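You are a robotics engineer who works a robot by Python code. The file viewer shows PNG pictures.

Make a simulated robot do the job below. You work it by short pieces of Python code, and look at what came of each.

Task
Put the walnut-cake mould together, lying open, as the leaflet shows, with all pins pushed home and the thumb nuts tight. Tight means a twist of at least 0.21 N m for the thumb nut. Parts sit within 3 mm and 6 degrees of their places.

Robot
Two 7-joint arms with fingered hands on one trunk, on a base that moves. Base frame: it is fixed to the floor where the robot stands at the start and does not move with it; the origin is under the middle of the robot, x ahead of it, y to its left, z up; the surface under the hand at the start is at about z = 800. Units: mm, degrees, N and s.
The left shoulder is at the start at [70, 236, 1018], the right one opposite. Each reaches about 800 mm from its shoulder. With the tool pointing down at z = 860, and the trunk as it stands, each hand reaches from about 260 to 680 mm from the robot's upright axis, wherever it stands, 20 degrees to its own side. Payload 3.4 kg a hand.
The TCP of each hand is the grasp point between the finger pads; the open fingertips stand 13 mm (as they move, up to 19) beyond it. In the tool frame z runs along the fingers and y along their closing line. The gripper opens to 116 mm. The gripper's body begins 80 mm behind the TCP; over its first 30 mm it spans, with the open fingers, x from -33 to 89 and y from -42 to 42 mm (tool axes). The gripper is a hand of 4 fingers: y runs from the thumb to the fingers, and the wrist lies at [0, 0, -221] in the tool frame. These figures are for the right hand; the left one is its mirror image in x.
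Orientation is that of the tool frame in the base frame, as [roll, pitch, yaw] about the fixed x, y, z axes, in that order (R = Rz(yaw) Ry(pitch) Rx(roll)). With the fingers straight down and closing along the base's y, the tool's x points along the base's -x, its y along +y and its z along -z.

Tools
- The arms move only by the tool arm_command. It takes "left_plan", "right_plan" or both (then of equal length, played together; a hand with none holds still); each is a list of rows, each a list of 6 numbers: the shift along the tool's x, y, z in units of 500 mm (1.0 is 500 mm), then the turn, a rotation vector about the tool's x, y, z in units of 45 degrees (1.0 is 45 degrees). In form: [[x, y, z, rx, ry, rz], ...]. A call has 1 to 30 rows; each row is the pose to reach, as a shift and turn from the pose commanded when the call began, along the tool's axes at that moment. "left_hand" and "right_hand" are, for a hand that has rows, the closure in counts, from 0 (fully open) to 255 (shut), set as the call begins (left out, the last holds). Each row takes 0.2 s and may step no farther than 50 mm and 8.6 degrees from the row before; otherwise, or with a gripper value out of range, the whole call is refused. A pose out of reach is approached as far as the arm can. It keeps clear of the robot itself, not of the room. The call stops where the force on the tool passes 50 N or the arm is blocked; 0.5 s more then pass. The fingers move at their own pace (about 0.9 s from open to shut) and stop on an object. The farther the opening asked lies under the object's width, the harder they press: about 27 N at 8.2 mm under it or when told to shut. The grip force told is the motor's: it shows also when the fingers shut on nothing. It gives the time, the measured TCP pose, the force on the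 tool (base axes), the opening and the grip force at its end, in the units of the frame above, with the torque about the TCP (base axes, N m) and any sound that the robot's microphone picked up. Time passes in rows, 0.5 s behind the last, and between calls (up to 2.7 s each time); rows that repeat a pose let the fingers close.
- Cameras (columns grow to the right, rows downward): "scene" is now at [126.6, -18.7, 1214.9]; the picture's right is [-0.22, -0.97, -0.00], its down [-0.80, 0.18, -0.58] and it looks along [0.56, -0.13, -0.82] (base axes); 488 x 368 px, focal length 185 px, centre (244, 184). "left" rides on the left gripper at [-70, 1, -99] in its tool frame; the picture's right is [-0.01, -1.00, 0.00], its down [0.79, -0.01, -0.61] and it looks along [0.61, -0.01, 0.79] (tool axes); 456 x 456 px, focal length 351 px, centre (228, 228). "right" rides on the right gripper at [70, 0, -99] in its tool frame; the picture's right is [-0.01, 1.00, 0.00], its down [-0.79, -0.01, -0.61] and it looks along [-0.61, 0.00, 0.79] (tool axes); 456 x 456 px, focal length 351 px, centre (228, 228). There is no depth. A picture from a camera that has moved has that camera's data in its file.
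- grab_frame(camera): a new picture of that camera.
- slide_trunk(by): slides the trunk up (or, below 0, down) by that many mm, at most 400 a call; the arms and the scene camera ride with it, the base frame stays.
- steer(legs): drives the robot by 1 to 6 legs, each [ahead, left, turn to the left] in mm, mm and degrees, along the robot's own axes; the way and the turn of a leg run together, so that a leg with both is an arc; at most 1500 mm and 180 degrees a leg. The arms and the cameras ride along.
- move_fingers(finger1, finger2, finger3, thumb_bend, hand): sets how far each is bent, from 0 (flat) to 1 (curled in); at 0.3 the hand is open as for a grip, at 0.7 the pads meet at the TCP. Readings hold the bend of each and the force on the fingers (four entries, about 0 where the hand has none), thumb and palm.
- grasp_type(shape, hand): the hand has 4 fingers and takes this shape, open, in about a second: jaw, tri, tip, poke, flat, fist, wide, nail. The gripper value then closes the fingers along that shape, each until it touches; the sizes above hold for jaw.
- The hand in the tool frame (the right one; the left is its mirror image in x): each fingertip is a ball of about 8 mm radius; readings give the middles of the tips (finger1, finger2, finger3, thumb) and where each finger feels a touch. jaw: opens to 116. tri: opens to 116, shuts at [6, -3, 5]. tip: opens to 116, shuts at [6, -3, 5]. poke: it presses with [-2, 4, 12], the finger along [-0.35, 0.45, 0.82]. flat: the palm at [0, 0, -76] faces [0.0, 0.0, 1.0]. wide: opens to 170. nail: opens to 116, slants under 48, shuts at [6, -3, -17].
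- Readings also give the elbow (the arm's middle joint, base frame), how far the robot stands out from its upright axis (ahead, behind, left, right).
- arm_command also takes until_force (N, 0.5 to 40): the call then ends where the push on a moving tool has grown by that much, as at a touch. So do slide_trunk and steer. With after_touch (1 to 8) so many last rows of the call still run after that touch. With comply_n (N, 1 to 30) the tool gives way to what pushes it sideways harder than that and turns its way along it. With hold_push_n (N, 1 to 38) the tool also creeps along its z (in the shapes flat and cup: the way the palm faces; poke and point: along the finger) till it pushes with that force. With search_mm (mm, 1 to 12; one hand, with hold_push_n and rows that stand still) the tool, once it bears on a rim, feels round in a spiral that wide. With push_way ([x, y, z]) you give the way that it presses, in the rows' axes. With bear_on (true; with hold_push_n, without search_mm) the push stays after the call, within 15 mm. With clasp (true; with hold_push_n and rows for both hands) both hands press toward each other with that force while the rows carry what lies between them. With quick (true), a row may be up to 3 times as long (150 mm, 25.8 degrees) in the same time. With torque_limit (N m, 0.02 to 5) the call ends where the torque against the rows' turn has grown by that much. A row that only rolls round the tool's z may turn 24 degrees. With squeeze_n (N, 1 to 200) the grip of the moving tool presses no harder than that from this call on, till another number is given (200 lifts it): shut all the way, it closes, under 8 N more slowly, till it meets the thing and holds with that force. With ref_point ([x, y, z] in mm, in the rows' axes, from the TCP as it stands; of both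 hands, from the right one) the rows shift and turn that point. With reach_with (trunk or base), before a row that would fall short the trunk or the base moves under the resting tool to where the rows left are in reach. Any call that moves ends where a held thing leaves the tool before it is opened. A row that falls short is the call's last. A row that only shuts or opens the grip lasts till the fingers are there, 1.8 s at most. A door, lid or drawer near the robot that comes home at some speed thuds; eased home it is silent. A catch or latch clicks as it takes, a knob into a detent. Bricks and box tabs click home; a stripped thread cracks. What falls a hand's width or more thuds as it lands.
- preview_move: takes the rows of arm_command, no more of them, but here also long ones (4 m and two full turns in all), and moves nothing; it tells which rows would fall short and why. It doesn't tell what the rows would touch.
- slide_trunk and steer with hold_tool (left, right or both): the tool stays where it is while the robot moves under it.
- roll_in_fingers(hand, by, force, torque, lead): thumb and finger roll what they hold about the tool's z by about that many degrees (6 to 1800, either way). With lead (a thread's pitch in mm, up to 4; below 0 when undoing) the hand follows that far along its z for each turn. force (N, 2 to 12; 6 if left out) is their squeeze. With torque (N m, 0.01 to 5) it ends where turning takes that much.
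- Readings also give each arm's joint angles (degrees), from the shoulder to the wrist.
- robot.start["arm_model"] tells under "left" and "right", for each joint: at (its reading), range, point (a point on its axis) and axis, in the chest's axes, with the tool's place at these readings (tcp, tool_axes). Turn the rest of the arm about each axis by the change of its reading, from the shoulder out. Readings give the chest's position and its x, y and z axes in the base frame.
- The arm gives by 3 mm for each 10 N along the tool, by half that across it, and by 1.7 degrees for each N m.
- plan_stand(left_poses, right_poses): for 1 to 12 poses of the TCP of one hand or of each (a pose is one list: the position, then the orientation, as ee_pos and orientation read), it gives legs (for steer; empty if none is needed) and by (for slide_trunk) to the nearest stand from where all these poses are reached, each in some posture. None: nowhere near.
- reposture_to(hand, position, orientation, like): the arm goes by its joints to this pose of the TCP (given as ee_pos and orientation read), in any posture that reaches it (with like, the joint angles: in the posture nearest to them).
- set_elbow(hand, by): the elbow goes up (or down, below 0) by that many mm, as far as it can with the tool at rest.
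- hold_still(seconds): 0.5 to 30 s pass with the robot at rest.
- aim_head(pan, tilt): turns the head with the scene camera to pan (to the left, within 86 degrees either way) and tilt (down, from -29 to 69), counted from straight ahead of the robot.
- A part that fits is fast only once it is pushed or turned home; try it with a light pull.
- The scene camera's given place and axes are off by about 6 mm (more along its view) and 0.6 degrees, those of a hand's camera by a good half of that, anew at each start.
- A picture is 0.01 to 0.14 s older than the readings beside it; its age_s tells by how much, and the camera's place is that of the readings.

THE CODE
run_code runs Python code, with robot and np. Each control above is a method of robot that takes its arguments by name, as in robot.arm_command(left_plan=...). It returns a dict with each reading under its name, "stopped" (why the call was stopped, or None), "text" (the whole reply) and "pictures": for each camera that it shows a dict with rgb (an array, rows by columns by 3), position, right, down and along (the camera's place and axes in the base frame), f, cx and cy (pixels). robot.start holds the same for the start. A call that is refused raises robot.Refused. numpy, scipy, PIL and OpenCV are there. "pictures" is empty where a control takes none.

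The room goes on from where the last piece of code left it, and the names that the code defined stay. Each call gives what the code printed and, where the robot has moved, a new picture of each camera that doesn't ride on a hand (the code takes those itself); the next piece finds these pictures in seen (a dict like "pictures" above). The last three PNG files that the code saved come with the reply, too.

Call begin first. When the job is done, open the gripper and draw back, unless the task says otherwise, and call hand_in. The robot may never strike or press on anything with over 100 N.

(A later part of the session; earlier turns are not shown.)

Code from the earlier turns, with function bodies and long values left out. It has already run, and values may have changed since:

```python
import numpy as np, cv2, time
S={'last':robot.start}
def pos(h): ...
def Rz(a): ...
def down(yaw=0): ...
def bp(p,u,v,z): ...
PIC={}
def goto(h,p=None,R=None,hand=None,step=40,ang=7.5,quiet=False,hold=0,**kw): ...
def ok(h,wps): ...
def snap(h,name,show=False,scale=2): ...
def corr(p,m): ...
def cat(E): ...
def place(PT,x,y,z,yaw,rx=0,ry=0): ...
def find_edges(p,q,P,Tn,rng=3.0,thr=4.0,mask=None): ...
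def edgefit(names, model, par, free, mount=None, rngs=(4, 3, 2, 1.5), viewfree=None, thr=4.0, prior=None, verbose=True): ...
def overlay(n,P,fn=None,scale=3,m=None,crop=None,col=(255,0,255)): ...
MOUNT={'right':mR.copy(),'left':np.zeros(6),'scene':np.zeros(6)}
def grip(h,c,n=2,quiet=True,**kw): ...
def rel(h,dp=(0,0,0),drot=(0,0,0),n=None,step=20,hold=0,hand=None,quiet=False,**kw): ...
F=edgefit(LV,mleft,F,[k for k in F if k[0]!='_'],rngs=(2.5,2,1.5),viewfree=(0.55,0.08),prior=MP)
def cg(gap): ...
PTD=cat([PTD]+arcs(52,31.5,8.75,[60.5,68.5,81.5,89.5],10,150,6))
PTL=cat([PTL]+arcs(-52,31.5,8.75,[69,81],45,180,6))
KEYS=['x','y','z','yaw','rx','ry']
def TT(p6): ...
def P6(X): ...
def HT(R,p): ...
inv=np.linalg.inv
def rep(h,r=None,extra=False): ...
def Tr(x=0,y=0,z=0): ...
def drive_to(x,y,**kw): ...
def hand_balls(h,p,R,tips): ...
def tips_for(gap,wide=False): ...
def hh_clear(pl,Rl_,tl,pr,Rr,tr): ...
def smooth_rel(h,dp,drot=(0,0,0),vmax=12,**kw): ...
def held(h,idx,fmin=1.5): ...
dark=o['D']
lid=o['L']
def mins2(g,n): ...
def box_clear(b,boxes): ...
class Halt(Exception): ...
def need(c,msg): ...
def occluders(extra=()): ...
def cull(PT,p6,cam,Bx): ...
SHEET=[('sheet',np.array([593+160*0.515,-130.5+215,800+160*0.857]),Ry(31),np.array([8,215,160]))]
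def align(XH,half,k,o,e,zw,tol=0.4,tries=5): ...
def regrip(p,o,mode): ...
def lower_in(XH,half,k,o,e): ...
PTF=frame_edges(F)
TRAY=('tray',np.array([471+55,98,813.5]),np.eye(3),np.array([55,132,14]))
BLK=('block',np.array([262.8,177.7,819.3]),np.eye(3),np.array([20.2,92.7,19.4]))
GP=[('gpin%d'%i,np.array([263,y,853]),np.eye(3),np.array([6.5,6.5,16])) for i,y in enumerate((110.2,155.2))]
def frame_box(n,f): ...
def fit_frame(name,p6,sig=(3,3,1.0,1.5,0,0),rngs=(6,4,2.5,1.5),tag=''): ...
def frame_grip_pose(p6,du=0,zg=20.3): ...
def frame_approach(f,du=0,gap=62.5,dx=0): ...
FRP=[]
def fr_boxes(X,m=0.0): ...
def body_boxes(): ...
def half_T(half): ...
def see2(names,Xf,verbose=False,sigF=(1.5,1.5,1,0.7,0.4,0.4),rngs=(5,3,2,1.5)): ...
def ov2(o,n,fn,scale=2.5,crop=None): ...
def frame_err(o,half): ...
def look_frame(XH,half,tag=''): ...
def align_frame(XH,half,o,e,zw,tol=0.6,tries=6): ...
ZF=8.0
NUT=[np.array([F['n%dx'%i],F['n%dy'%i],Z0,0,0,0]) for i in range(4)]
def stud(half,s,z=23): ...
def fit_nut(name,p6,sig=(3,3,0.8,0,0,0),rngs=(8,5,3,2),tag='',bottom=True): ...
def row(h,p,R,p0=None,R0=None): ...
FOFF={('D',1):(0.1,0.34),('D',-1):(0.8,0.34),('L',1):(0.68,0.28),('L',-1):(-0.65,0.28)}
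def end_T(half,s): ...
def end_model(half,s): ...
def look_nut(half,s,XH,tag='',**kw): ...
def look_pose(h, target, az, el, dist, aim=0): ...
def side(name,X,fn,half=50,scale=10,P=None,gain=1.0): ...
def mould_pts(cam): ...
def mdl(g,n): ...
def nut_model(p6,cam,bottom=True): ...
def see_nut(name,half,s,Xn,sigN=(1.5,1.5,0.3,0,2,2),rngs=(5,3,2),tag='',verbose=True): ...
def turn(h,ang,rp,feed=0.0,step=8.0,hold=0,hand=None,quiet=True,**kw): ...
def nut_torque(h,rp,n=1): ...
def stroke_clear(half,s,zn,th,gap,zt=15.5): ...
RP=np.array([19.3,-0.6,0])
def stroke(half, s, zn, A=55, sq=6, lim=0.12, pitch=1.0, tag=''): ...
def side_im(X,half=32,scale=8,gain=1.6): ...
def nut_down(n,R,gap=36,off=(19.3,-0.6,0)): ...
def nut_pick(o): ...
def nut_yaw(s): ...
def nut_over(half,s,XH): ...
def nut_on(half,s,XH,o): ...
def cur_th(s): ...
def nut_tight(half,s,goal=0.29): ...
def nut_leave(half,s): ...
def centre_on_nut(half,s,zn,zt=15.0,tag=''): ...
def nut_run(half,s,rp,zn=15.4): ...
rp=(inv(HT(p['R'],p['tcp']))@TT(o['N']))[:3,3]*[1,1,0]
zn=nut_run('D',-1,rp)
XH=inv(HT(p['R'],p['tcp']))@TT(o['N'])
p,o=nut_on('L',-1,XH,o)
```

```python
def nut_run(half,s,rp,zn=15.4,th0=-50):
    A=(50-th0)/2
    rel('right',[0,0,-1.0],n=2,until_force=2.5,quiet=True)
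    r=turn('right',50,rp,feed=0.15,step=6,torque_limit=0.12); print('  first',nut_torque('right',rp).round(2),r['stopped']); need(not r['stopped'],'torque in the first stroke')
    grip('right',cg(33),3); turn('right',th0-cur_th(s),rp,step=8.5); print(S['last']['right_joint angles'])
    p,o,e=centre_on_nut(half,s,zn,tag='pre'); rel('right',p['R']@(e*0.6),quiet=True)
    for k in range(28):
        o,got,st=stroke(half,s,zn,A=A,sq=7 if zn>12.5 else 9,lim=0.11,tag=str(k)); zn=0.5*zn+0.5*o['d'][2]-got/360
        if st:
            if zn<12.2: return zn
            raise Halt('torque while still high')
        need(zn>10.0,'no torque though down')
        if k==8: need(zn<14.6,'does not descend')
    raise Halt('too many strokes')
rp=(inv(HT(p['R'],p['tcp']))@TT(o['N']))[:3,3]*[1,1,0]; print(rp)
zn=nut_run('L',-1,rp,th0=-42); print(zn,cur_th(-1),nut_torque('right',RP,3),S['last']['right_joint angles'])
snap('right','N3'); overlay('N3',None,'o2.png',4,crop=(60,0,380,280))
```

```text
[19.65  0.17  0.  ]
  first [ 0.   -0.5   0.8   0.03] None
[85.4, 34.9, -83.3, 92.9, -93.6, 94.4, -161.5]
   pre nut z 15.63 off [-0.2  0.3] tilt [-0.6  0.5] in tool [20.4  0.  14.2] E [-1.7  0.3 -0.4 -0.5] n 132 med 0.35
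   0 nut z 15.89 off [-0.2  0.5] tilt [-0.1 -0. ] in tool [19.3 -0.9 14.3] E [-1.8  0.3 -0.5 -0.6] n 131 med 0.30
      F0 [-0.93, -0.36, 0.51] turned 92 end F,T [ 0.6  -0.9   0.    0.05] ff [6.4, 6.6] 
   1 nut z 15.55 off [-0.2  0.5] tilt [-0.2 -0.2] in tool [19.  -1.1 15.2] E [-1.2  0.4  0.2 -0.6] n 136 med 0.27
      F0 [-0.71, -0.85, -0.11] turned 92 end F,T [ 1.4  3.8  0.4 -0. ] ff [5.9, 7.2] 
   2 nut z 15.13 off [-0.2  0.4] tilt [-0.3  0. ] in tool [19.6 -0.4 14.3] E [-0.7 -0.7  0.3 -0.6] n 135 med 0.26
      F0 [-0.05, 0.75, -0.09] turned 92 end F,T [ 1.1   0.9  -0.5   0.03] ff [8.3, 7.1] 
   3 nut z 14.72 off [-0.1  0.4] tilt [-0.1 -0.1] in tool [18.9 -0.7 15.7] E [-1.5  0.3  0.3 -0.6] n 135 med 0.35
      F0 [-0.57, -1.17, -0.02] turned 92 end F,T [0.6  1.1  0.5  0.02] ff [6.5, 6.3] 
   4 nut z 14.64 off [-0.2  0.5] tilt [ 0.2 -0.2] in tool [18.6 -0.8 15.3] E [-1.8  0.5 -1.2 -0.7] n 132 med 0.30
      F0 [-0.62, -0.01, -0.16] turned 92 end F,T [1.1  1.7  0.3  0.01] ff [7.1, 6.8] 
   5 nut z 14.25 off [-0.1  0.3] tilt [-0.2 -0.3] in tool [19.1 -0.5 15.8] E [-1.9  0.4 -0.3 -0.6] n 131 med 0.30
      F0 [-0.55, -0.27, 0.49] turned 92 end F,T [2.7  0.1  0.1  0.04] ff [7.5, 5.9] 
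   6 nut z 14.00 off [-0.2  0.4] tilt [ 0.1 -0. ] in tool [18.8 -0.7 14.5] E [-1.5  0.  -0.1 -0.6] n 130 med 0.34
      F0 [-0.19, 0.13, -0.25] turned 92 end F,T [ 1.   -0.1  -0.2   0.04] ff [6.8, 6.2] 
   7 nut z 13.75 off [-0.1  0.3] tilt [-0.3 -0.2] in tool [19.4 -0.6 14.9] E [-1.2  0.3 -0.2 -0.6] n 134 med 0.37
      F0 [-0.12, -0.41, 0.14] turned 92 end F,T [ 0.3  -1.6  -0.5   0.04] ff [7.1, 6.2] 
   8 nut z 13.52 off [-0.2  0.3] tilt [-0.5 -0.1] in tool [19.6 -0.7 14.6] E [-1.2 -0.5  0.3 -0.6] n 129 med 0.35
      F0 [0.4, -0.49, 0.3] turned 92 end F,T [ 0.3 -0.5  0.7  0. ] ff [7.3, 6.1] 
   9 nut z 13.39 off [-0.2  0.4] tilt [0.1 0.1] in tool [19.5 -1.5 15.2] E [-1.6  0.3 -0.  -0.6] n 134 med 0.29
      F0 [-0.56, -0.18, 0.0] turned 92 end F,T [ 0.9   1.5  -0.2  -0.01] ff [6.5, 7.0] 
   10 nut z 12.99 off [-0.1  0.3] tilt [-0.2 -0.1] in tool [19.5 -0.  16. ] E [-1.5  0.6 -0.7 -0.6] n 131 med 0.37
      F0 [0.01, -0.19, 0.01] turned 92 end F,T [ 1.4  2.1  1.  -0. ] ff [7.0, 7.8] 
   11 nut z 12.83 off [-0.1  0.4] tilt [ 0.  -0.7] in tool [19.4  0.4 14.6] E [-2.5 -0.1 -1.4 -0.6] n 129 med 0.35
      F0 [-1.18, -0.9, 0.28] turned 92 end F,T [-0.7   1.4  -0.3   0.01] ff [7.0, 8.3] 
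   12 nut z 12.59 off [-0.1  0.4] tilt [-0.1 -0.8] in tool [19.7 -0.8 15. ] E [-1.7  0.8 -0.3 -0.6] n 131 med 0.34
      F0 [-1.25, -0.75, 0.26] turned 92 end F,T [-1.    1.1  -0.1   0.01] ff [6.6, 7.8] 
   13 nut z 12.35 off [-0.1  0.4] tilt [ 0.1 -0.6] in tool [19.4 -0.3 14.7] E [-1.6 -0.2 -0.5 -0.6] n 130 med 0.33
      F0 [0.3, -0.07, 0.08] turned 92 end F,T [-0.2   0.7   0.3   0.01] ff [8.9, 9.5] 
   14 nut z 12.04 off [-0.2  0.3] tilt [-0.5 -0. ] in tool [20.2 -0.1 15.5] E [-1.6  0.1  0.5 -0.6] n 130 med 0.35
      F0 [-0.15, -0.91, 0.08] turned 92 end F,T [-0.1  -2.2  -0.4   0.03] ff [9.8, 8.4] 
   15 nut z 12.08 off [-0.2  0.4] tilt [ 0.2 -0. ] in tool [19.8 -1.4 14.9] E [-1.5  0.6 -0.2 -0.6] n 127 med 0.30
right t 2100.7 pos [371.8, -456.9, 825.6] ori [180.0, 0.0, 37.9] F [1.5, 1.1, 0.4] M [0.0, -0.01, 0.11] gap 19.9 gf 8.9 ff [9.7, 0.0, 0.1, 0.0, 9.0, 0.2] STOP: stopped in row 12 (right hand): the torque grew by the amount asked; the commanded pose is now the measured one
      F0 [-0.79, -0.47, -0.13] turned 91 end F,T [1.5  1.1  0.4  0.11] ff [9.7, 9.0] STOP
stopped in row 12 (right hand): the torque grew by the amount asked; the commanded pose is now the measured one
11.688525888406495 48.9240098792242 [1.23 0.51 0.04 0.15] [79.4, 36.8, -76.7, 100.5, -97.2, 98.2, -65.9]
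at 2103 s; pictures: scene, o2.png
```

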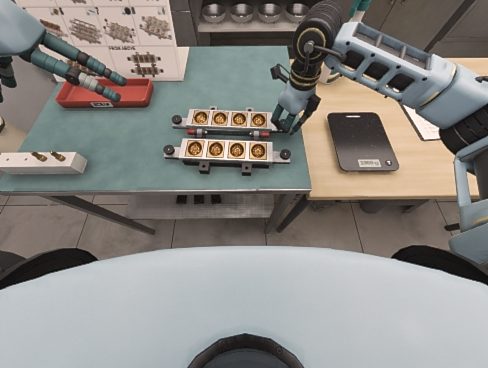

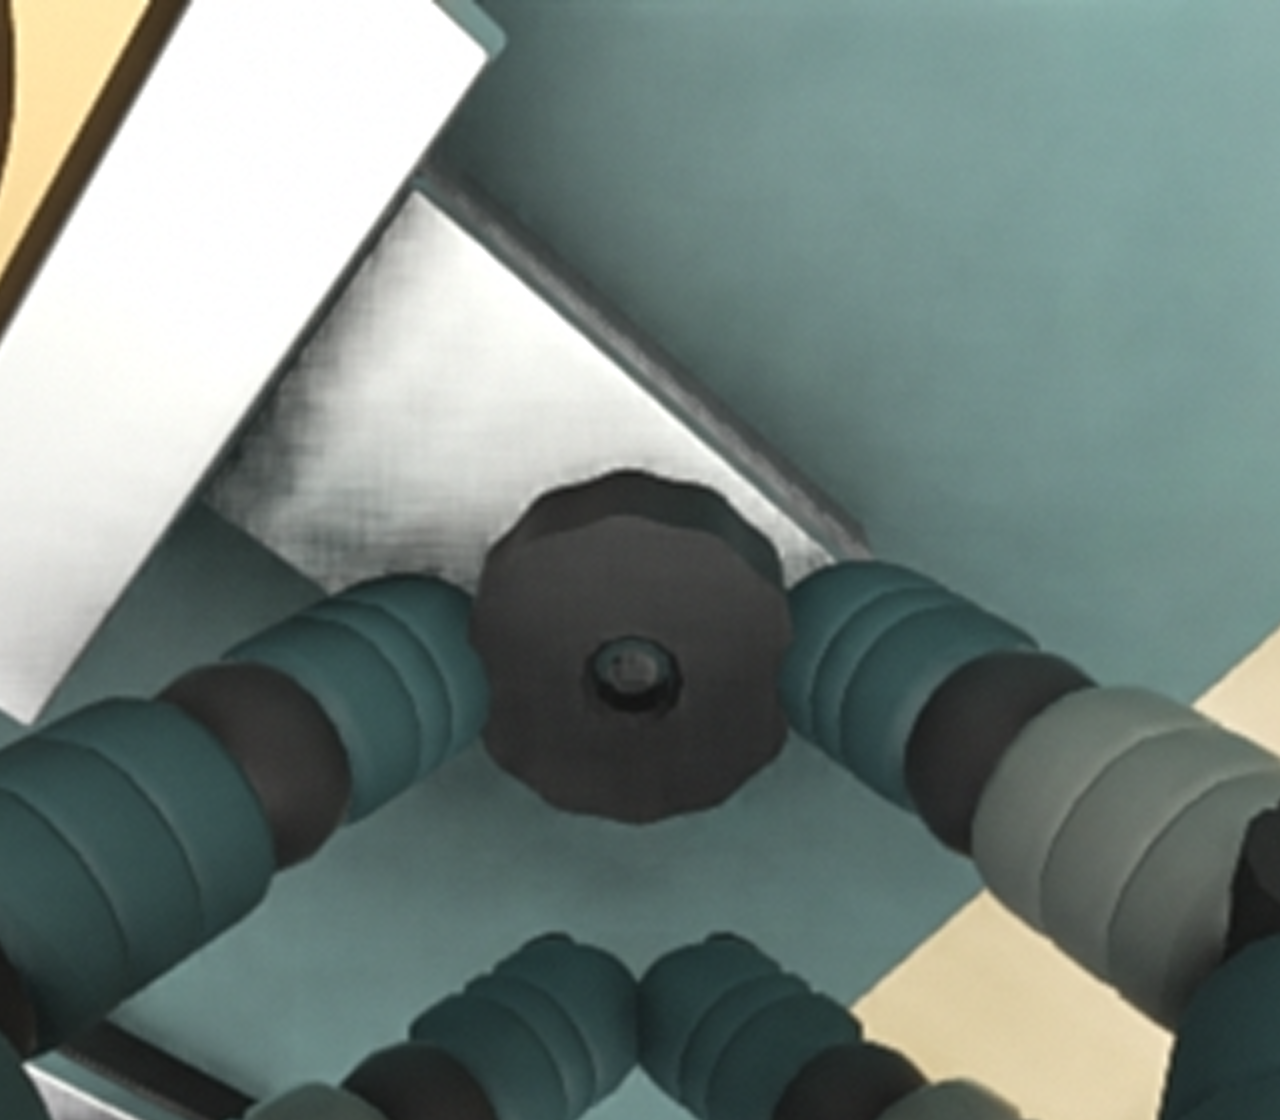

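```python
T=nut_tight('L',-1)
nut_leave('L',-1)
grip('right',cg(90),3)
goto('right',[335,-330,925],down(270),quiet=True); snap('right','M1')
goto('right',[335,-250,925],down(270),quiet=True); snap('right','M2')
def loc_all(names,rngs=(6,4,2.5,1.5)):
    tags=['D','L','FD','FL']; p0={'D':dark,'L':lid,'FD':P6(TT(dark)@Tr(0,0,ZF)),'FL':P6(TT(lid)@Tr(0,0,ZF))}; mods={}
    for n in names:
        cam=corr(PIC[n],MOUNT[PIC[n]['cam']])['position']; Bm=occluders()+body_boxes()
        for hf in FRP: Bm+=fr_boxes(half_T(hf)@Tr(0,0,ZF),0.9)
        Bn=[(stud(hf,s,19),Rz(a),(15,6.2,6.5)) for hf in 'DL' for s in (1,-1) for a in (0,45,90,135)]
        mods[n]={'D':cull(PTD,dark,cam,Bm+Bn),'L':cull(PTL,lid,cam,Bm+Bn)}
        for hf in 'DL': mods[n]['F'+hf]=cull(PTF,p0['F'+hf],cam,fr_boxes(TT(p0['F'+hf]),-0.3)+occluders()[-4:]+Bn)
    par={};free=[];pri={}
    for t in tags:
        for k,v,s in zip(KEYS,p0[t],(2,2,0,1,0,0) if t=='D' else (2,2,1,1,0.3,0.5)):
            par[t+k]=float(v)
            if s: free.append(t+k); pri[t+k]=(float(v),s)
    def model(g,n): return cat([place(mods[n][t],*[g[t+k] for k in KEYS]) for t in tags])
    g=edgefit(names,model,par,free,rngs=rngs,viewfree=(0.6,0.08),prior=pri,verbose=False)
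    o={t:np.array([g[t+k] for k in KEYS]) for t in tags}; o.update(_n=g['_n'],_med=g['_med'],_views=g['_views'],_P={n:model(g,n)[0] for n in names},names=list(names))
    print('dark',o['D'],'n',o['_n'],'med %.2f'%o['_med']); print(' lid rel',P6(inv(TT(o['D']))@TT(o['L'])))
    for hf in 'DL': print(' frame',hf,P6(inv(TT(o[hf]))@TT(o['F'+hf])))
    return o
o=loc_all(['M1','M2']); ov2(o,'M2','o2.png',2.5)
```

```text
regrip nut z 11.67 off [-0.1  0.3] tilt [-0.6 -0.2] in tool [19.  -1.3 13.6] E [-1.6  0.1 -0.5 -0.5] n 119 med 0.29
   regrip nut z 11.64 off [-0.1  0.2] tilt [-0.4  0.1] in tool [18.5 -1.6 15.2] E [-1.6  0.1  0.2 -0.7] n 125 med 0.28
    th -35 F,T [-0.52  0.1   0.17  0.18] ff [15.5, 16.0] 
    th -25 F,T [-0.66  0.15 -0.04  0.22] ff [15.5, 16.1] 
    th -19 F,T [-0.64 -1.11 -0.01  0.25] ff [15.9, 17.2] 
    th -13 F,T [-0.28  0.07 -0.06  0.21] ff [16.5, 16.6] 
    th -7 F,T [-0.5  -1.42  0.04  0.26] ff [17.2, 18.1] 
    th -3 F,T [-0.22 -2.5   0.03  0.15] ff [13.4, 15.2] 
    th 7 F,T [-0.2  -5.97 -0.03  0.17] ff [13.4, 15.7] 
    th 17 F,T [-0.82 -5.42  0.19  0.19] ff [16.0, 15.8] 
    th 23 F,T [ 1.19 -2.36 -0.03  0.16] ff [16.5, 14.6] 
    th 33 F,T [ 2.67 -0.35  0.8   0.27] ff [17.9, 15.4] 
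    th 37 F,T [-3.94 -4.84  0.89  0.02] ff [13.7, 14.9] 
    th 47 F,T [-2.31 -4.29 -0.31  0.06] ff [13.0, 13.3] 
   regrip nut z 11.55 off [-0.1  3.3] tilt [-0.4  0.4] in tool [18.7  4.  14.6] E [0.6 0.1 0.2 0.5] n 97 med 0.24
Traceback (most recent call last):
  File "code163", line 1, in <module>
    T=nut_tight('L',-1)
  File "code155", line 5, in nut_tight
    p,o,e=centre_on_nut(half,s,11.2,tag='regrip')
          ~~~~~~~~~~~~~^^^^^^^^^^^^^^^^^^^^^^^^^^
  File "code159", line 6, in centre_on_nut
    need(o['_n']>60 and o['_med']<0.55 and np.abs(e).max()<4,'nut not where expected')
    ~~~~^^^^^^^^^^^^^^^^^^^^^^^^^^^^^^^^^^^^^^^^^^^^^^^^^^^^^^^^^^^^^^^^^^^^^^^^^^^^^^
  File "code87", line 17, in need
    if not c: raise Halt(msg)
              ^^^^^^^^^^^^^^^
Halt: nut not where expected
at 2158 s; pictures: scene
```

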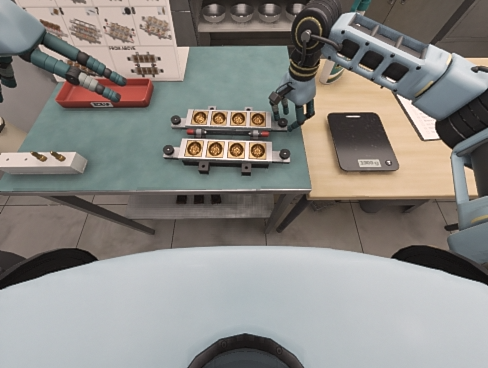

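```python
rep('right'); print(S['last']['right_joint angles'],cur_th(-1))
overlay('N3',o['_P'] if '_P' in o and not isinstance(o['_P'],dict) else None,'o1.png',2.5)
p=PIC['N3']; o=see_nut('N3','L',-1,HT(np.eye(3),stud('L',-1,11.2)),sigN=(4,4,1.5,0,1,1),rngs=(14,8,5,3,2)); overlay('N3',o['_P'],'o1.png',2.5)
```

```text
right t 2157.9 pos [398.4, -460.3, 827.1] ori [-179.9, 0.0, 131.5] F [0.14, 0.61, 0.1] M [0.0, -0.02, -0.03] gap 32.7 gf 0.1 ff [0.8, 0.0, 0.1, 0.0, 0.0, 0.1] 
[82.0, 34.2, -79.1, 92.8, -96.4, 96.8, -163.9] -44.67599012077579
  nut  vs stud [-0.28  0.34 11.89] head [-0.25  0.4 ] tilt [-0.41  0.19] E shift [ 0.7  3.1 -0.2  0.3] n 123 med 0.30
at 2158 s; pictures: o1.png
```

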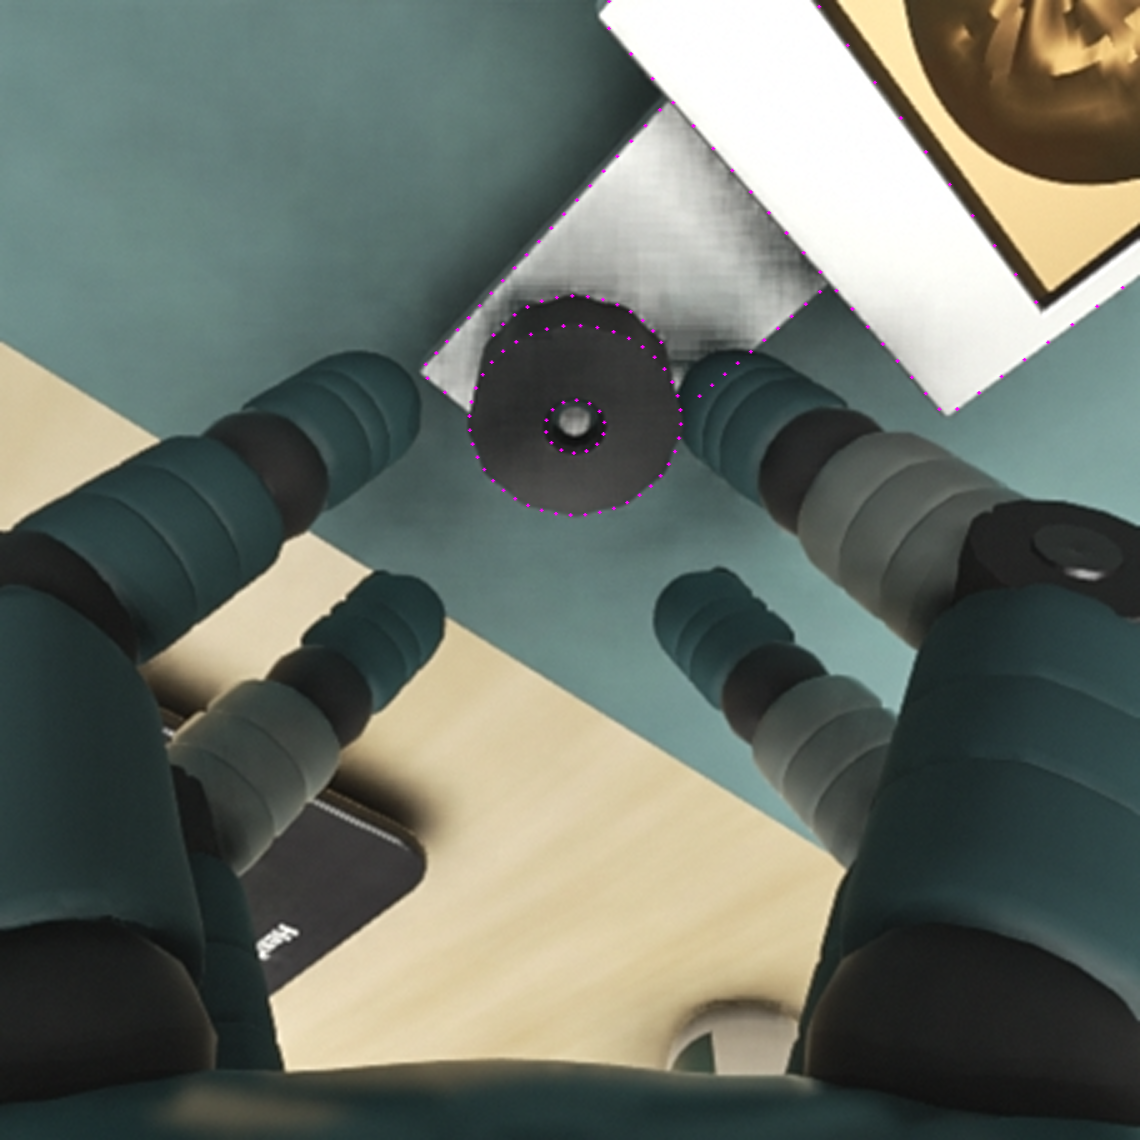

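```python
PIC['bad0']=PIC['T0']; PIC['bad1']=PIC['N3']
rel('right',[0,0,25],step=5,quiet=True,hand=cg(38)); turn('right',-cur_th(-1),RP); rel('right',[0,0,50],quiet=True)
grip('right',cg(90),3)
goto('right',[335,-330,925],down(270),quiet=True); snap('right','M1')
goto('right',[335,-250,925],down(270),quiet=True); snap('right','M2')
def loc_all(names,rngs=(10,6,4,2.5,1.5)):
    tags=['D','L','FD','FL']; p0={'D':dark,'L':lid,'FD':P6(TT(dark)@Tr(0,0,ZF)),'FL':P6(TT(lid)@Tr(0,0,ZF))}; mods={}
    for n in names:
        cam=corr(PIC[n],MOUNT[PIC[n]['cam']])['position']; Bm=occluders()+body_boxes()
        for hf in FRP: Bm+=fr_boxes(half_T(hf)@Tr(0,0,ZF),0.9)
        Bn=[(stud(hf,s,19),Rz(a),(15,6.2,6.5)) for hf in 'DL' for s in (1,-1) for a in (0,45,90,135)]
        mods[n]={'D':cull(PTD,dark,cam,Bm+Bn),'L':cull(PTL,lid,cam,Bm+Bn)}
        for hf in 'DL': mods[n]['F'+hf]=cull(PTF,p0['F'+hf],cam,fr_boxes(TT(p0['F'+hf]),-0.3)+occluders()[-4:]+Bn)
    par={};free=[];pri={}
    for t in tags:
        for k,v,s in zip(KEYS,p0[t],(2,2,0,1,0,0) if t=='D' else (2,2,1,1,0.3,0.5)):
            par[t+k]=float(v)
            if s: free.append(t+k); pri[t+k]=(float(v),s)
    def model(g,n): return cat([place(mods[n][t],*[g[t+k] for k in KEYS]) for t in tags])
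    g=edgefit(names,model,par,free,rngs=rngs,viewfree=(0.6,0.08),prior=pri,verbose=False)
    o={t:np.array([g[t+k] for k in KEYS]) for t in tags}; o.update(_n=g['_n'],_med=g['_med'],_views=g['_views'],_P={n:model(g,n)[0] for n in names},names=list(names))
    print('dark',o['D'],'n',o['_n'],'med %.2f'%o['_med']); print(' lid rel',P6(inv(TT(o['D']))@TT(o['L'])))
    for hf in 'DL': print(' frame',hf,P6(inv(TT(o[hf]))@TT(o['F'+hf])))
    return o
print('was',dark,lid)
om=loc_all(['M1','M2']); ov2(om,'M2','o2.png',2.5); ov2(om,'M1','o1.png',2.5)
```

```text
was [ 292.54 -288.78  800.2    -3.18    0.      0.  ] [ 396.55 -294.56  800.2    -3.07    0.      0.  ]
dark [ 287.25 -289.53  800.2    -3.      0.      0.  ] n 784 med 0.19
 lid rel [113.17   1.24   0.63  -0.07   0.49   4.01]
 frame D [ 4.56  2.93 15.35 -0.04  1.95  0.19]
 frame L [-5.33  2.6  13.88  0.36  1.35 -3.75]
at 2167 s; pictures: scene, o2.png, o1.png
```

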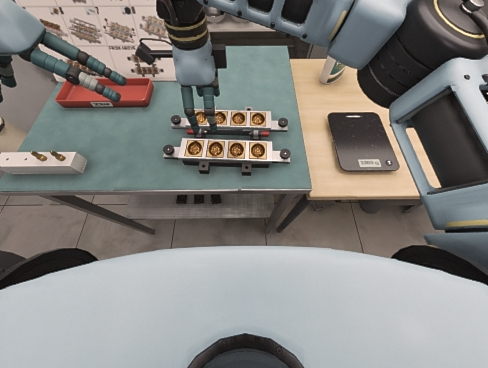

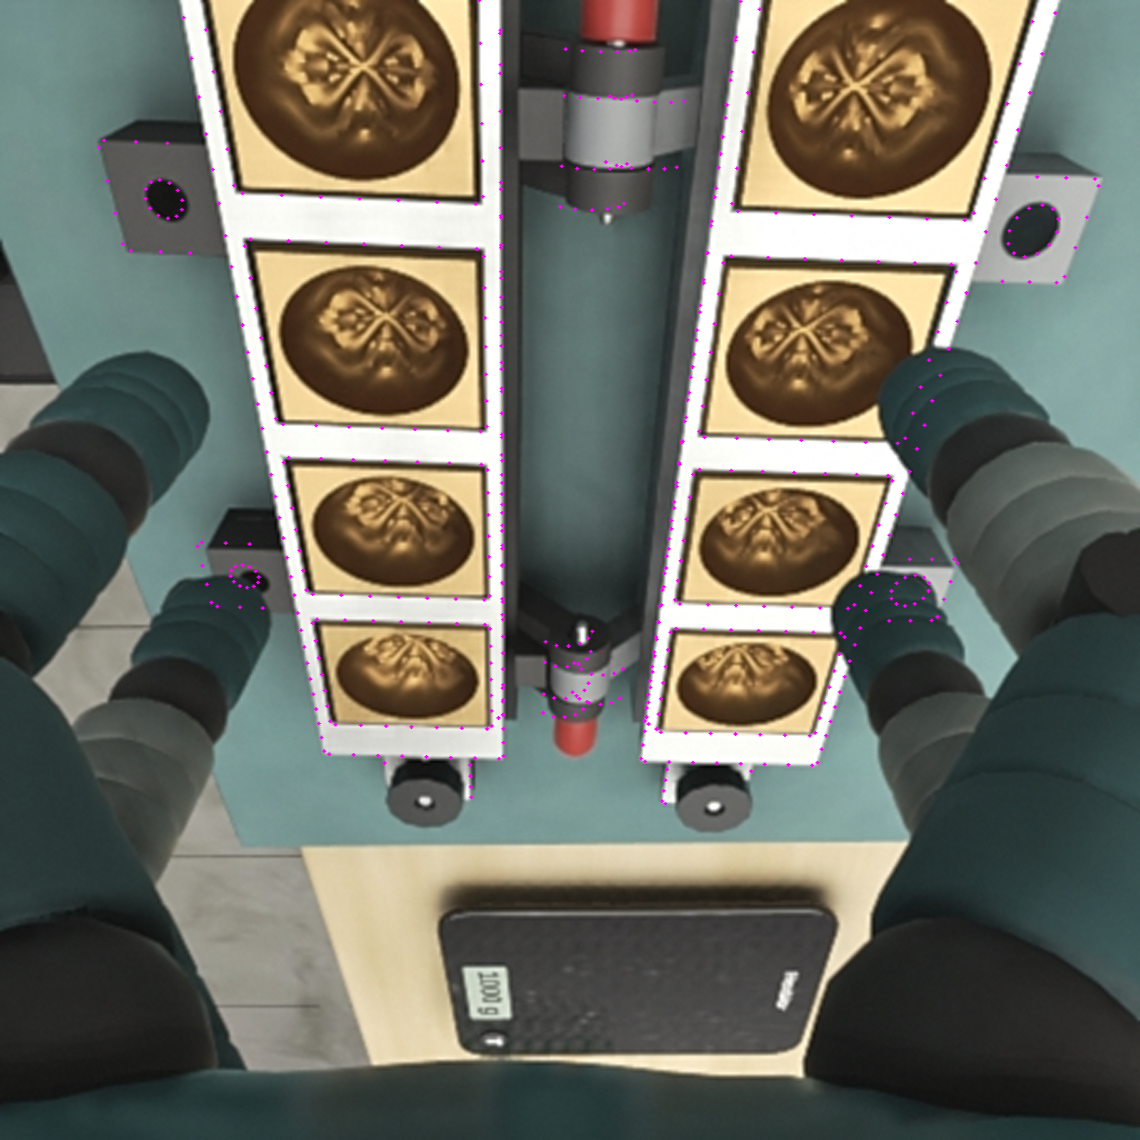

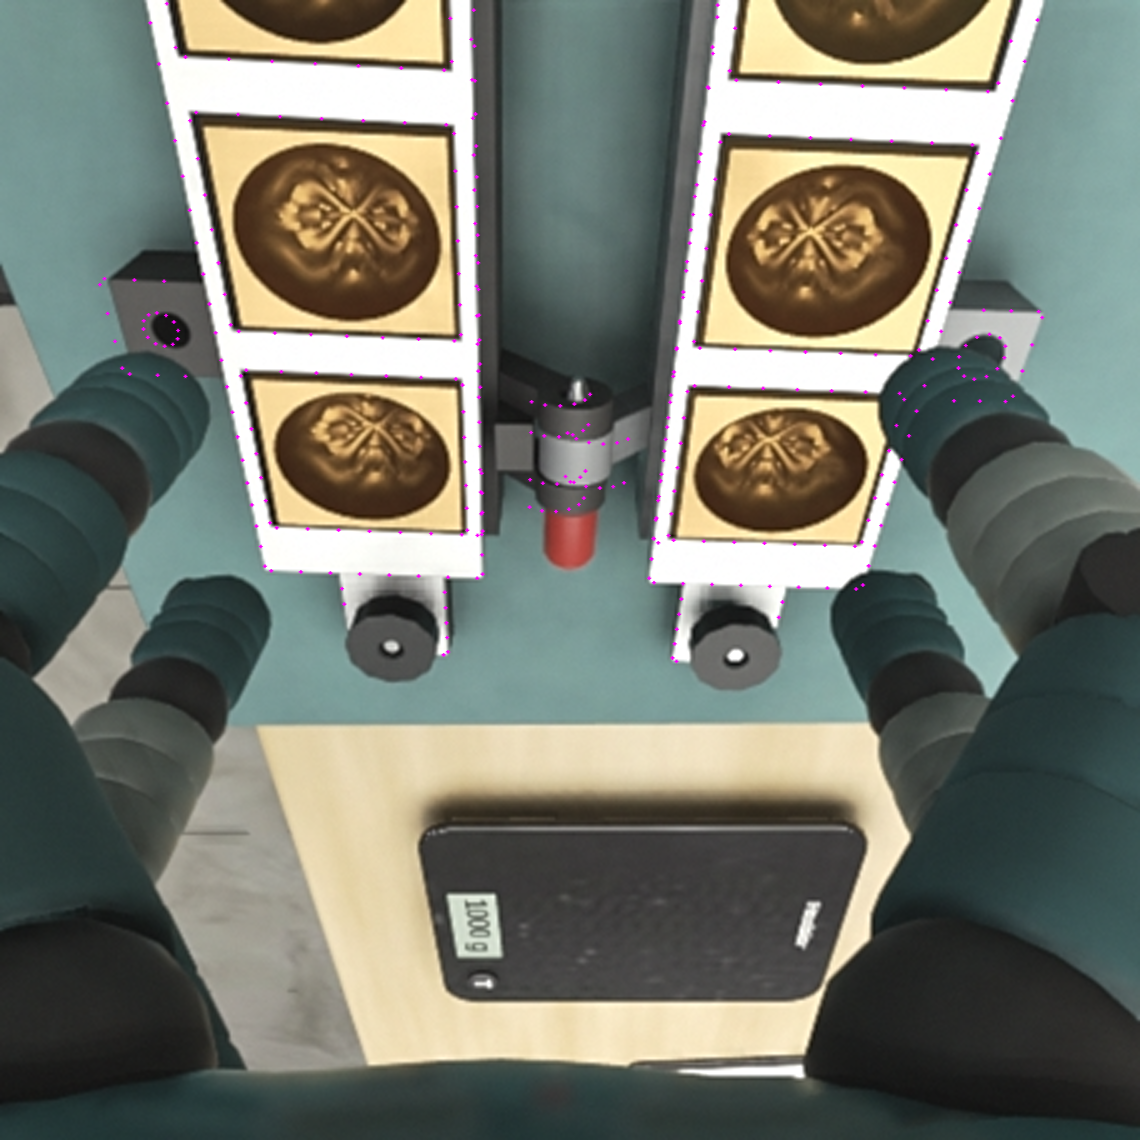

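```python
REL=P6(inv(TT(dark))@TT(lid)); FYAW={'D':-0.15,'L':-0.3}
def whole_model(cam,d6):
    l6=P6(TT(d6)@TT(REL)); Hs={'D':TT(d6),'L':TT(l6)}; Bm=occluders()+body_boxes()
    for hf in 'DL': Bm+=fr_boxes(Hs[hf]@Tr(0,0,ZF),0.9)
    Bn=[((Hs[hf]@[0,s*152,19,1])[:3],Rz(a),(15,6.2,6.5)) for hf in 'DL' for s in (1,-1) for a in (0,45,90,135)]
    E=[cull(PTD,d6,cam,Bm+Bn),place(cull(PTL,l6,cam,Bm+Bn),*REL)]
    for hf in 'DL':
        X=Hs[hf]@TT([0,0.3,ZF,FYAW[hf],0,0]); E.append(place(cull(PTF,P6(X),cam,fr_boxes(X,-0.3)+occluders()[-4:]+Bn),*P6(inv(Hs['D'])@X)))
    return cat(E)
def loc_whole(names,d6,rngs=(8,5,3,2,1.5),setit=True):
    global dark,lid
    mods={n:whole_model(corr(PIC[n],MOUNT[PIC[n]['cam']])['position'],d6) for n in names}
    par={'M'+k:float(v) for k,v in zip(KEYS,d6)}; free=['M'+KEYS[i] for i in (0,1,3)]
    def model(g,n): return place(mods[n],*[g['M'+k] for k in KEYS])
    g=edgefit(names,model,par,free,rngs=rngs,viewfree=(0.6,0.08),prior={k:(par[k],5) for k in free},verbose=False)
    o=dict(M=np.array([g['M'+k] for k in KEYS]),_n=g['_n'],_med=g['_med'],_views=g['_views'],_P={n:model(g,n)[0] for n in names},names=list(names))
    print('mould',o['M'],'moved',(o['M']-dark).round(2),'n',o['_n'],'med %.2f'%o['_med'],'views',g['_views'].round(1).tolist())
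    if setit and o['_med']<0.35: dark=o['M'].copy(); lid=P6(TT(dark)@TT(REL))
    return o
om=loc_whole(['M1','M2'],dark+[-0.5,1.5,0,0.3,0,0]); ov2(om,'M2','o2.png',2.5)
overlay('M2',None,'o1.png',10,crop=(200,0,300,110))
def lobe_phase(name,N6):
    p=PIC[name]; q=corr(p,MOUNT[p['cam']]); cl=q['position']-N6[:3]; a=np.degrees(np.arctan2(cl[1],cl[0])); A=[];Rr=[]
    for z,ths in ((F['nh'],np.arange(a+125,a+236,2.)),(F['nb'],np.arange(a-50,a+51,2.))):
        u=np.column_stack([np.cos(np.radians(ths)),np.sin(np.radians(ths)),0*ths]); P=N6[:3]+[0,0,z]+13.55*u; Tn=np.column_stack([-u[:,1],u[:,0],0*ths])
        good,e,nn=find_edges(p,q,P,Tn,3,2.5)
        for th,ee,gd in zip(ths,e,good):
            if gd: X=bp(q,ee[0],ee[1],N6[2]+z); A.append((th,z>5)); Rr.append(np.hypot(*(X-N6[:3])[:2]))
    th=np.radians([x[0] for x in A]); top=np.array([x[1] for x in A],float); Rr=np.array(Rr)
    Mx=np.column_stack([np.cos(12*th),np.sin(12*th)]+[f*g for f in (top,1-top) for g in (1+0*th,np.cos(th),np.sin(th))])
    c=np.linalg.lstsq(Mx,Rr,rcond=None)[0]
    return (np.degrees(np.arctan2(c[1],c[0]))/12)%30,np.hypot(c[0],c[1])
for n in ('bad0','bad1'):
    pp=PIC[n]; c=pp['tcp']+pp['R']@([19,-0.5,15] if n=='bad0' else [18.7,4,14.6]); oo=fit_nut(n,np.array([*c,0,0,0]),sig=(2,2,0.5,0,0,0),rngs=(5,3,2)); print(n,lobe_phase(n,oo['N']))
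```

```text
mould [ 292.8  -286.63  800.2    -2.63    0.      0.  ] moved [0.26 2.14 0.   0.54 0.   0.  ] n 850 med 0.26 views [[0.1, -0.9, -0.1, 0.0, 0.0, 0.1], [-0.2, 0.3, 0.4, 0.3, 0.1, 0.0]]
  nut  [ 386.21 -445.46  812.7     0.      0.      0.  ] shift [-0.3  0.8  1.5  0.   0.   0. ] n 47 / 56 med 0.49 
bad0 (np.float64(9.841818584395993), np.float64(0.23450159240124524))
  nut  [ 388.92 -442.82  811.95    0.      0.      0.  ] shift [0.  0.1 0.  0.  0.  0. ] n 61 / 65 med 0.45 
bad1 (np.float64(11.577113709588893), np.float64(0.23680771161333974))
at 2167 s; pictures: o2.png, o1.png
```

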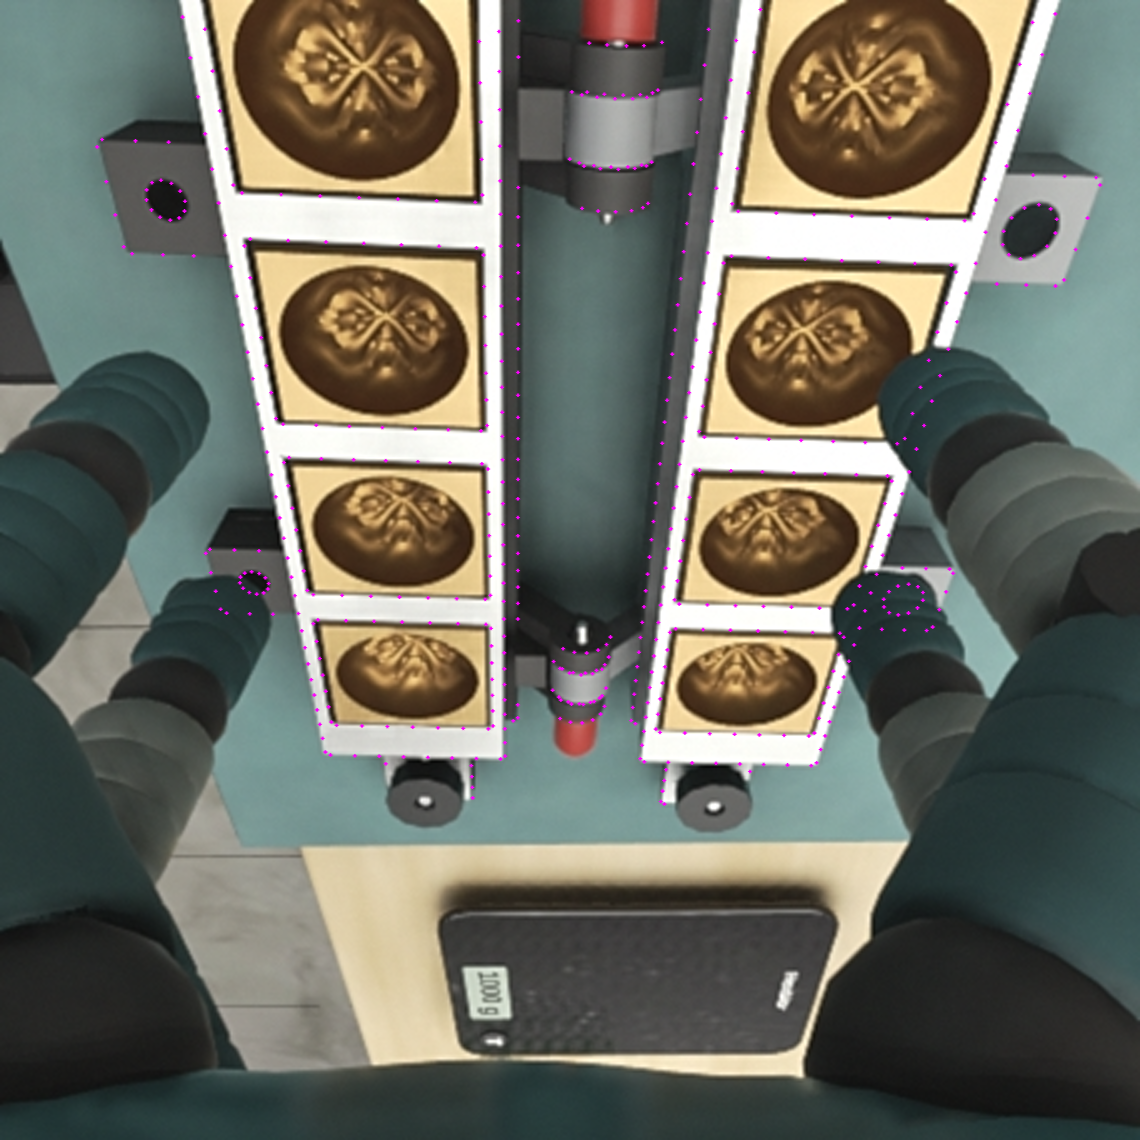

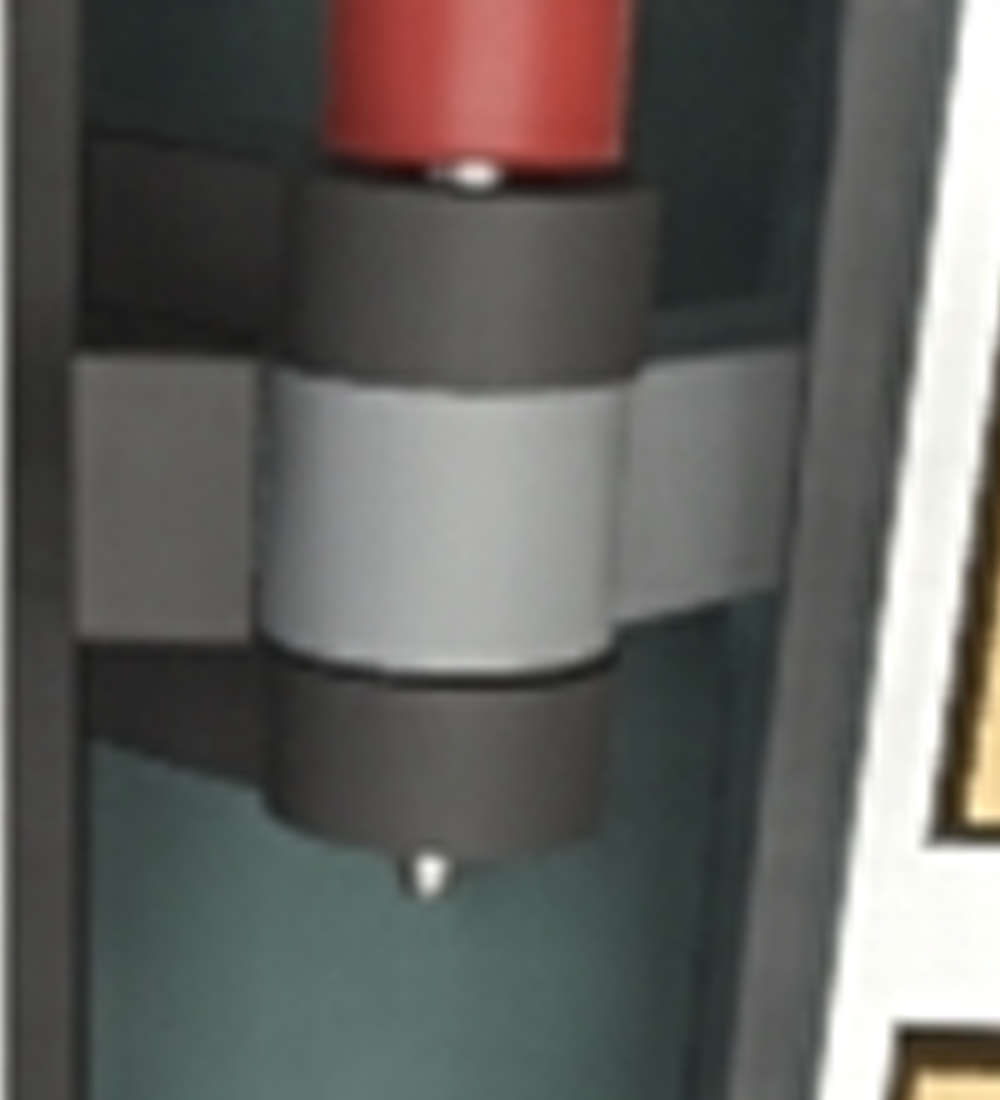

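```python
def nut_phase(half,s,tag=''):
    p=snap('right','N3'); o=see_nut('N3',half,s,HT(np.eye(3),stud(half,s,11.4)),sigN=(1.5,1.5,0.3,0,0,0),rngs=(6,4,2.5),verbose=False)
    ph,am=lobe_phase('N3',o['N']); nt=(inv(HT(p['R'],p['tcp']))@TT(o['N']))[:3,3]
    return (ph-o['E'][3])%30,am,nt,(o['E']-P6(end_T(half,s)))[:4]
def go_to_nut(half,s,th,zt=14.3):
    R=down(nut_yaw(s)-th); tp=stud(half,s,11.3)-R@[RP[0],RP[1],zt]
    goto('right',tp+[0,0,70],R,hand=cg(36),quiet=True); goto('right',tp+[0,0,14],R,step=10,quiet=True,until_force=3)
    p=snap('right','N3'); o=see_nut('N3',half,s,HT(np.eye(3),stud(half,s,11.3)),sigN=(2,2,0.5,0,0,0),rngs=(8,5,3,2),tag='over')
    e=o['N'][:3]-p['R']@[RP[0],RP[1],zt]-p['tcp']
    r=rel('right',e*[0.8,0.8,1],step=2.5,quiet=True,until_force=2.5)
    for it in range(5):
        p,o,e=centre_on_nut(half,s,11.3,zt=zt,tag='centre')
        if np.abs(e).max()<0.6: break
        rel('right',p['R']@(e*0.6),quiet=True,until_force=2.5)
def retight(half,s,goal=0.295,sq=21,thmax=30):
    grip('right',cg(4),6,squeeze_n=sq); need(held('right',(0,4),8),'no pinch'); T=0
    while True:
        tq=nut_torque('right',RP,4); T=tq[3]; ph,am,nt,E=nut_phase(half,s); L=S['last']
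        print('    th %.1f'%cur_th(s),'F,T',tq.round(3),'gap',L['right_finger_gap'],'ff',[L['right_finger forces'][i] for i in (0,4)],'lobes %.1f (%.2f)'%(ph,am),'in tool',nt.round(1),'E',E.round(1))
        if T>goal:
            T=nut_torque('right',RP,6)[3]; print('    check %.3f'%T)
            if T>goal-0.008: return T
        if np.hypot(*tq[:2])>3.5 or cur_th(s)>thmax: print('halt'); return None
        turn('right',4,RP,step=2,torque_limit=0.4)
go_to_nut('L',-1,-22); print(nut_phase('L',-1))
T=retight('L',-1); overlay('N3',None,'o2.png',4,crop=(60,0,380,280))
```

```text
nut over vs stud [ 0.07  0.38 11.75] head [0.07 0.38] tilt [-0.  0.] E shift [ 0.1 -0.1  0.4 -0.1] n 131 med 0.29
   centre nut z 11.85 off [0.1 0.4] tilt [-0.6 -0.1] in tool [18.7 -0.1 15. ] E [-0.5 -0.5 -0.1 -0.2] n 127 med 0.25
   centre nut z 11.75 off [0.1 0.3] tilt [-0.5 -0.2] in tool [18.6 -0.1 15. ] E [-0.5 -0.4 -0.1 -0.2] n 129 med 0.24
   centre nut z 11.68 off [0.2 0.3] tilt [-0.6 -0.4] in tool [19.2 -0.9 14.6] E [-0.8 -0.4 -0.7 -0.2] n 126 med 0.26
(np.float64(14.495511886521513), np.float64(0.231207334338547), array([19.44, -0.9 , 14.43]), array([-0.75, -0.36, -0.76, -0.19]))
    th -22.0 F,T [-0.57 -1.03 -0.04  0.  ] gap 19.7 ff [20.8, 21.5] lobes 14.1 (0.25) in tool [19.3 -0.2 13.6] E [ 0.4 -0.1 -0.6 -0.2]
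    th -18.3 F,T [-0.28 -1.25  0.1   0.08] gap 19.2 ff [20.4, 21.3] lobes 14.1 (0.23) in tool [18.8 -0.2 13.8] E [ 0.4  0.1 -0.6 -0.3]
    th -14.6 F,T [-0.98 -1.4  -0.11  0.21] gap 19.0 ff [20.7, 21.7] lobes 13.8 (0.24) in tool [19.  -0.4 13.9] E [ 0.2  1.  -0.8 -0.5]
    th -10.8 F,T [0.49 2.88 0.09 0.28] gap 19.0 ff [23.1, 21.8] lobes 12.5 (0.24) in tool [19.3 -0.2 14. ] E [ 0.5  1.5 -0.6 -0.6]
    th -6.7 F,T [ 0.56  0.65 -0.12  0.32] gap 18.6 ff [23.5, 22.8] lobes 7.8 (0.23) in tool [19.6 -0.3 14.1] E [ 0.1  0.8 -0.3 -0.4]
    check 0.257
    th -2.9 F,T [ 1.23  0.15 -0.07  0.32] gap 18.9 ff [23.8, 22.4] lobes 4.5 (0.22) in tool [19.4 -0.3 14.3] E [ 0.   0.5 -0.1 -0.4]
    check 0.309
at 2208 s; pictures: scene, o2.png
```

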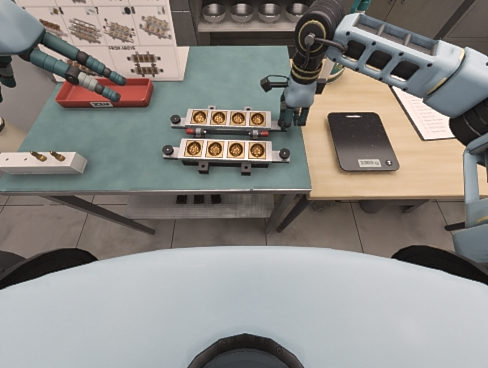

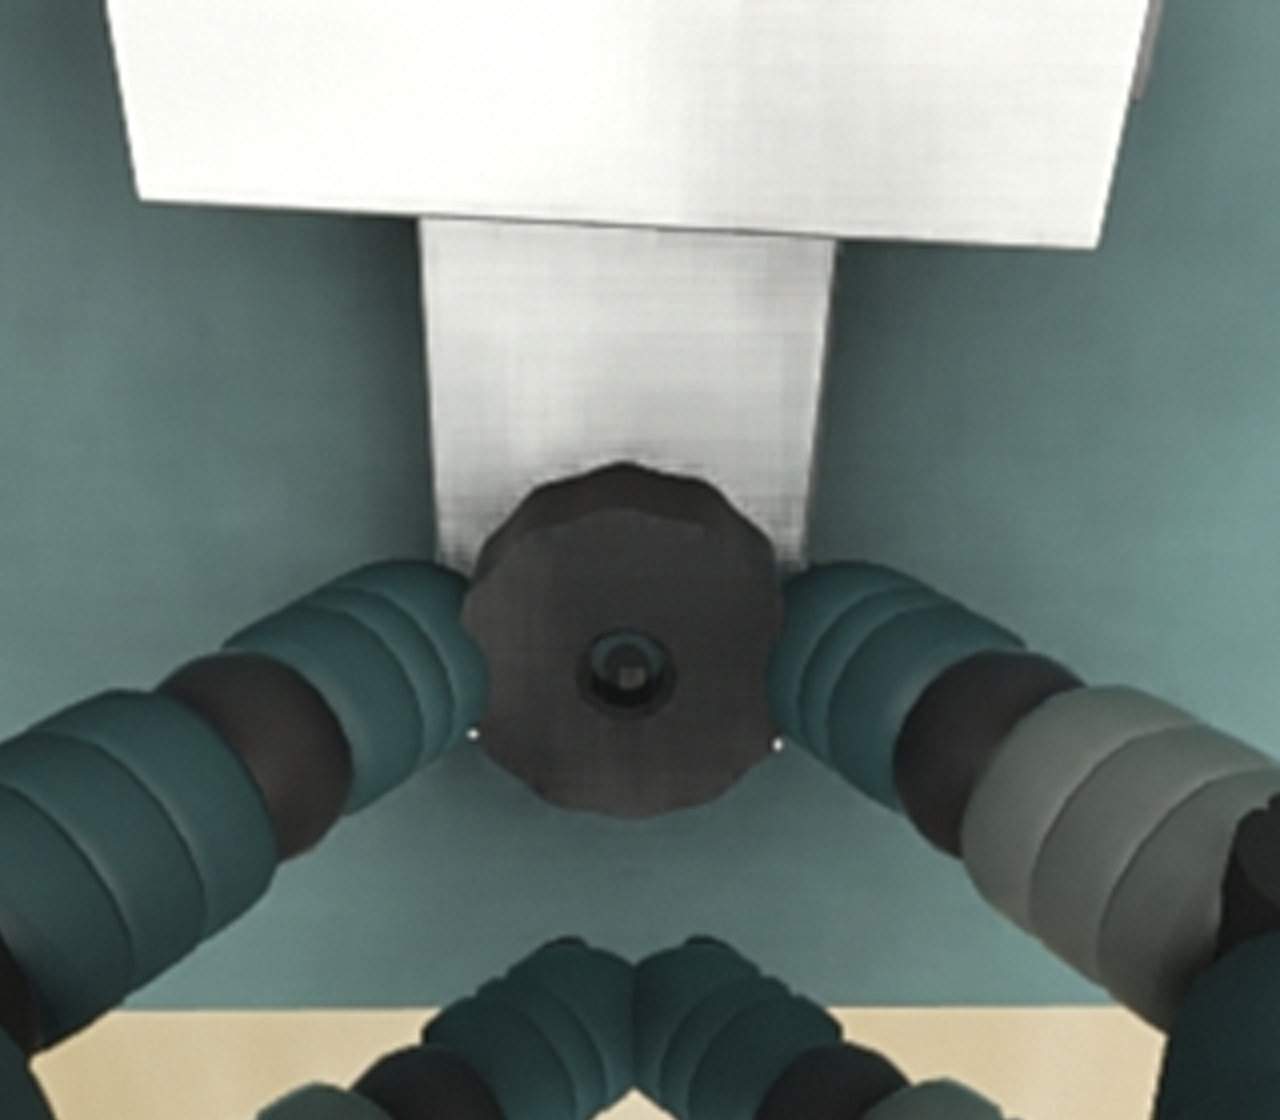

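```python
grip('right',cg(34),3); print('zero',nut_torque('right',RP,4)); PH={('L',-1):nut_phase('L',-1)[0]}; print(PH)
nut_leave('L',-1)
goto('right',[330,-385,925],down(270),quiet=True)
drive_to(-100,80); print(pos('right'),S['last']['right_joint angles'])
GPIN=[np.array([263.0,110.2,838.7]),np.array([262.8,155.2,838.7])]
R=down(270); tp=GPIN[0]+[0,0,16]-R@[19,0,4.5]
print(ok('right',[(tp+[0,0,65],R),(tp,R)]), box_clear(hand_balls('right',tp,R,tips_for(24)),[BLK,GP[1]]))
goto('right',tp+[0,-30,70],R,hand=cg(26),quiet=True); goto('right',tp+[0,0,38],R,step=10,quiet=True,until_force=3)
p=snap('right','G1'); overlay('G1',np.array([GPIN[0]+[0,0,z] for z in (0,10,30)]),'o1.png',2.5)
for az in (0,20,40,60):
    P_,R_=look_pose('left',GPIN[0]+[0,0,15],az,10,230,10); b=hand_balls('left',P_,R_,tips_for(0,True))
    print(az,P_,'minz',(b[:,2]-b[:,3]).min().round(),'hh',round(hh_clear(P_,R_,tips_for(0,True),tp,R,tips_for(24))),box_clear(b,[BLK,TRAY]+GP+SHEET),ok('left',[(P_+[0,60,110],R_),(P_,R_)])[:90])
```

```text
zero [ 0.23  0.11 -0.08 -0.01]
{('L', -1): np.float64(5.286000552905875)}
zero [ 0.14 -0.11  0.05  0.01]
  nut tight vs stud [ 0.3   0.   11.66] head [0.35 0.23] tilt [-1.41  0.26] E shift [-0.1  1.3 -0.3 -0.4] n 115 med 0.33
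base [-100.0, 80.1, 0.0] stands [492.0, 263.0, 550.0, 394.0] None
[330.3  27.3 924.7] [96.3, 25.9, -79.0, 99.9, -82.2, 102.7, -104.5]
every row is in reach {'block': 7.5}
0 [377.02 110.71 848.03] minz 840.0 hh 51 {} every row is in reach
20 [369.97 149.67 848.03] minz 840.0 hh 61 {} every row is in reach
40 [350.02 183.88 848.03] minz 840.0 hh 64 {} every row is in reach
60 [319.57 209.2  848.03] minz 840.0 hh 68 {'block': 3.4} every row is in reach
at 2226 s; pictures: scene, o1.png
```

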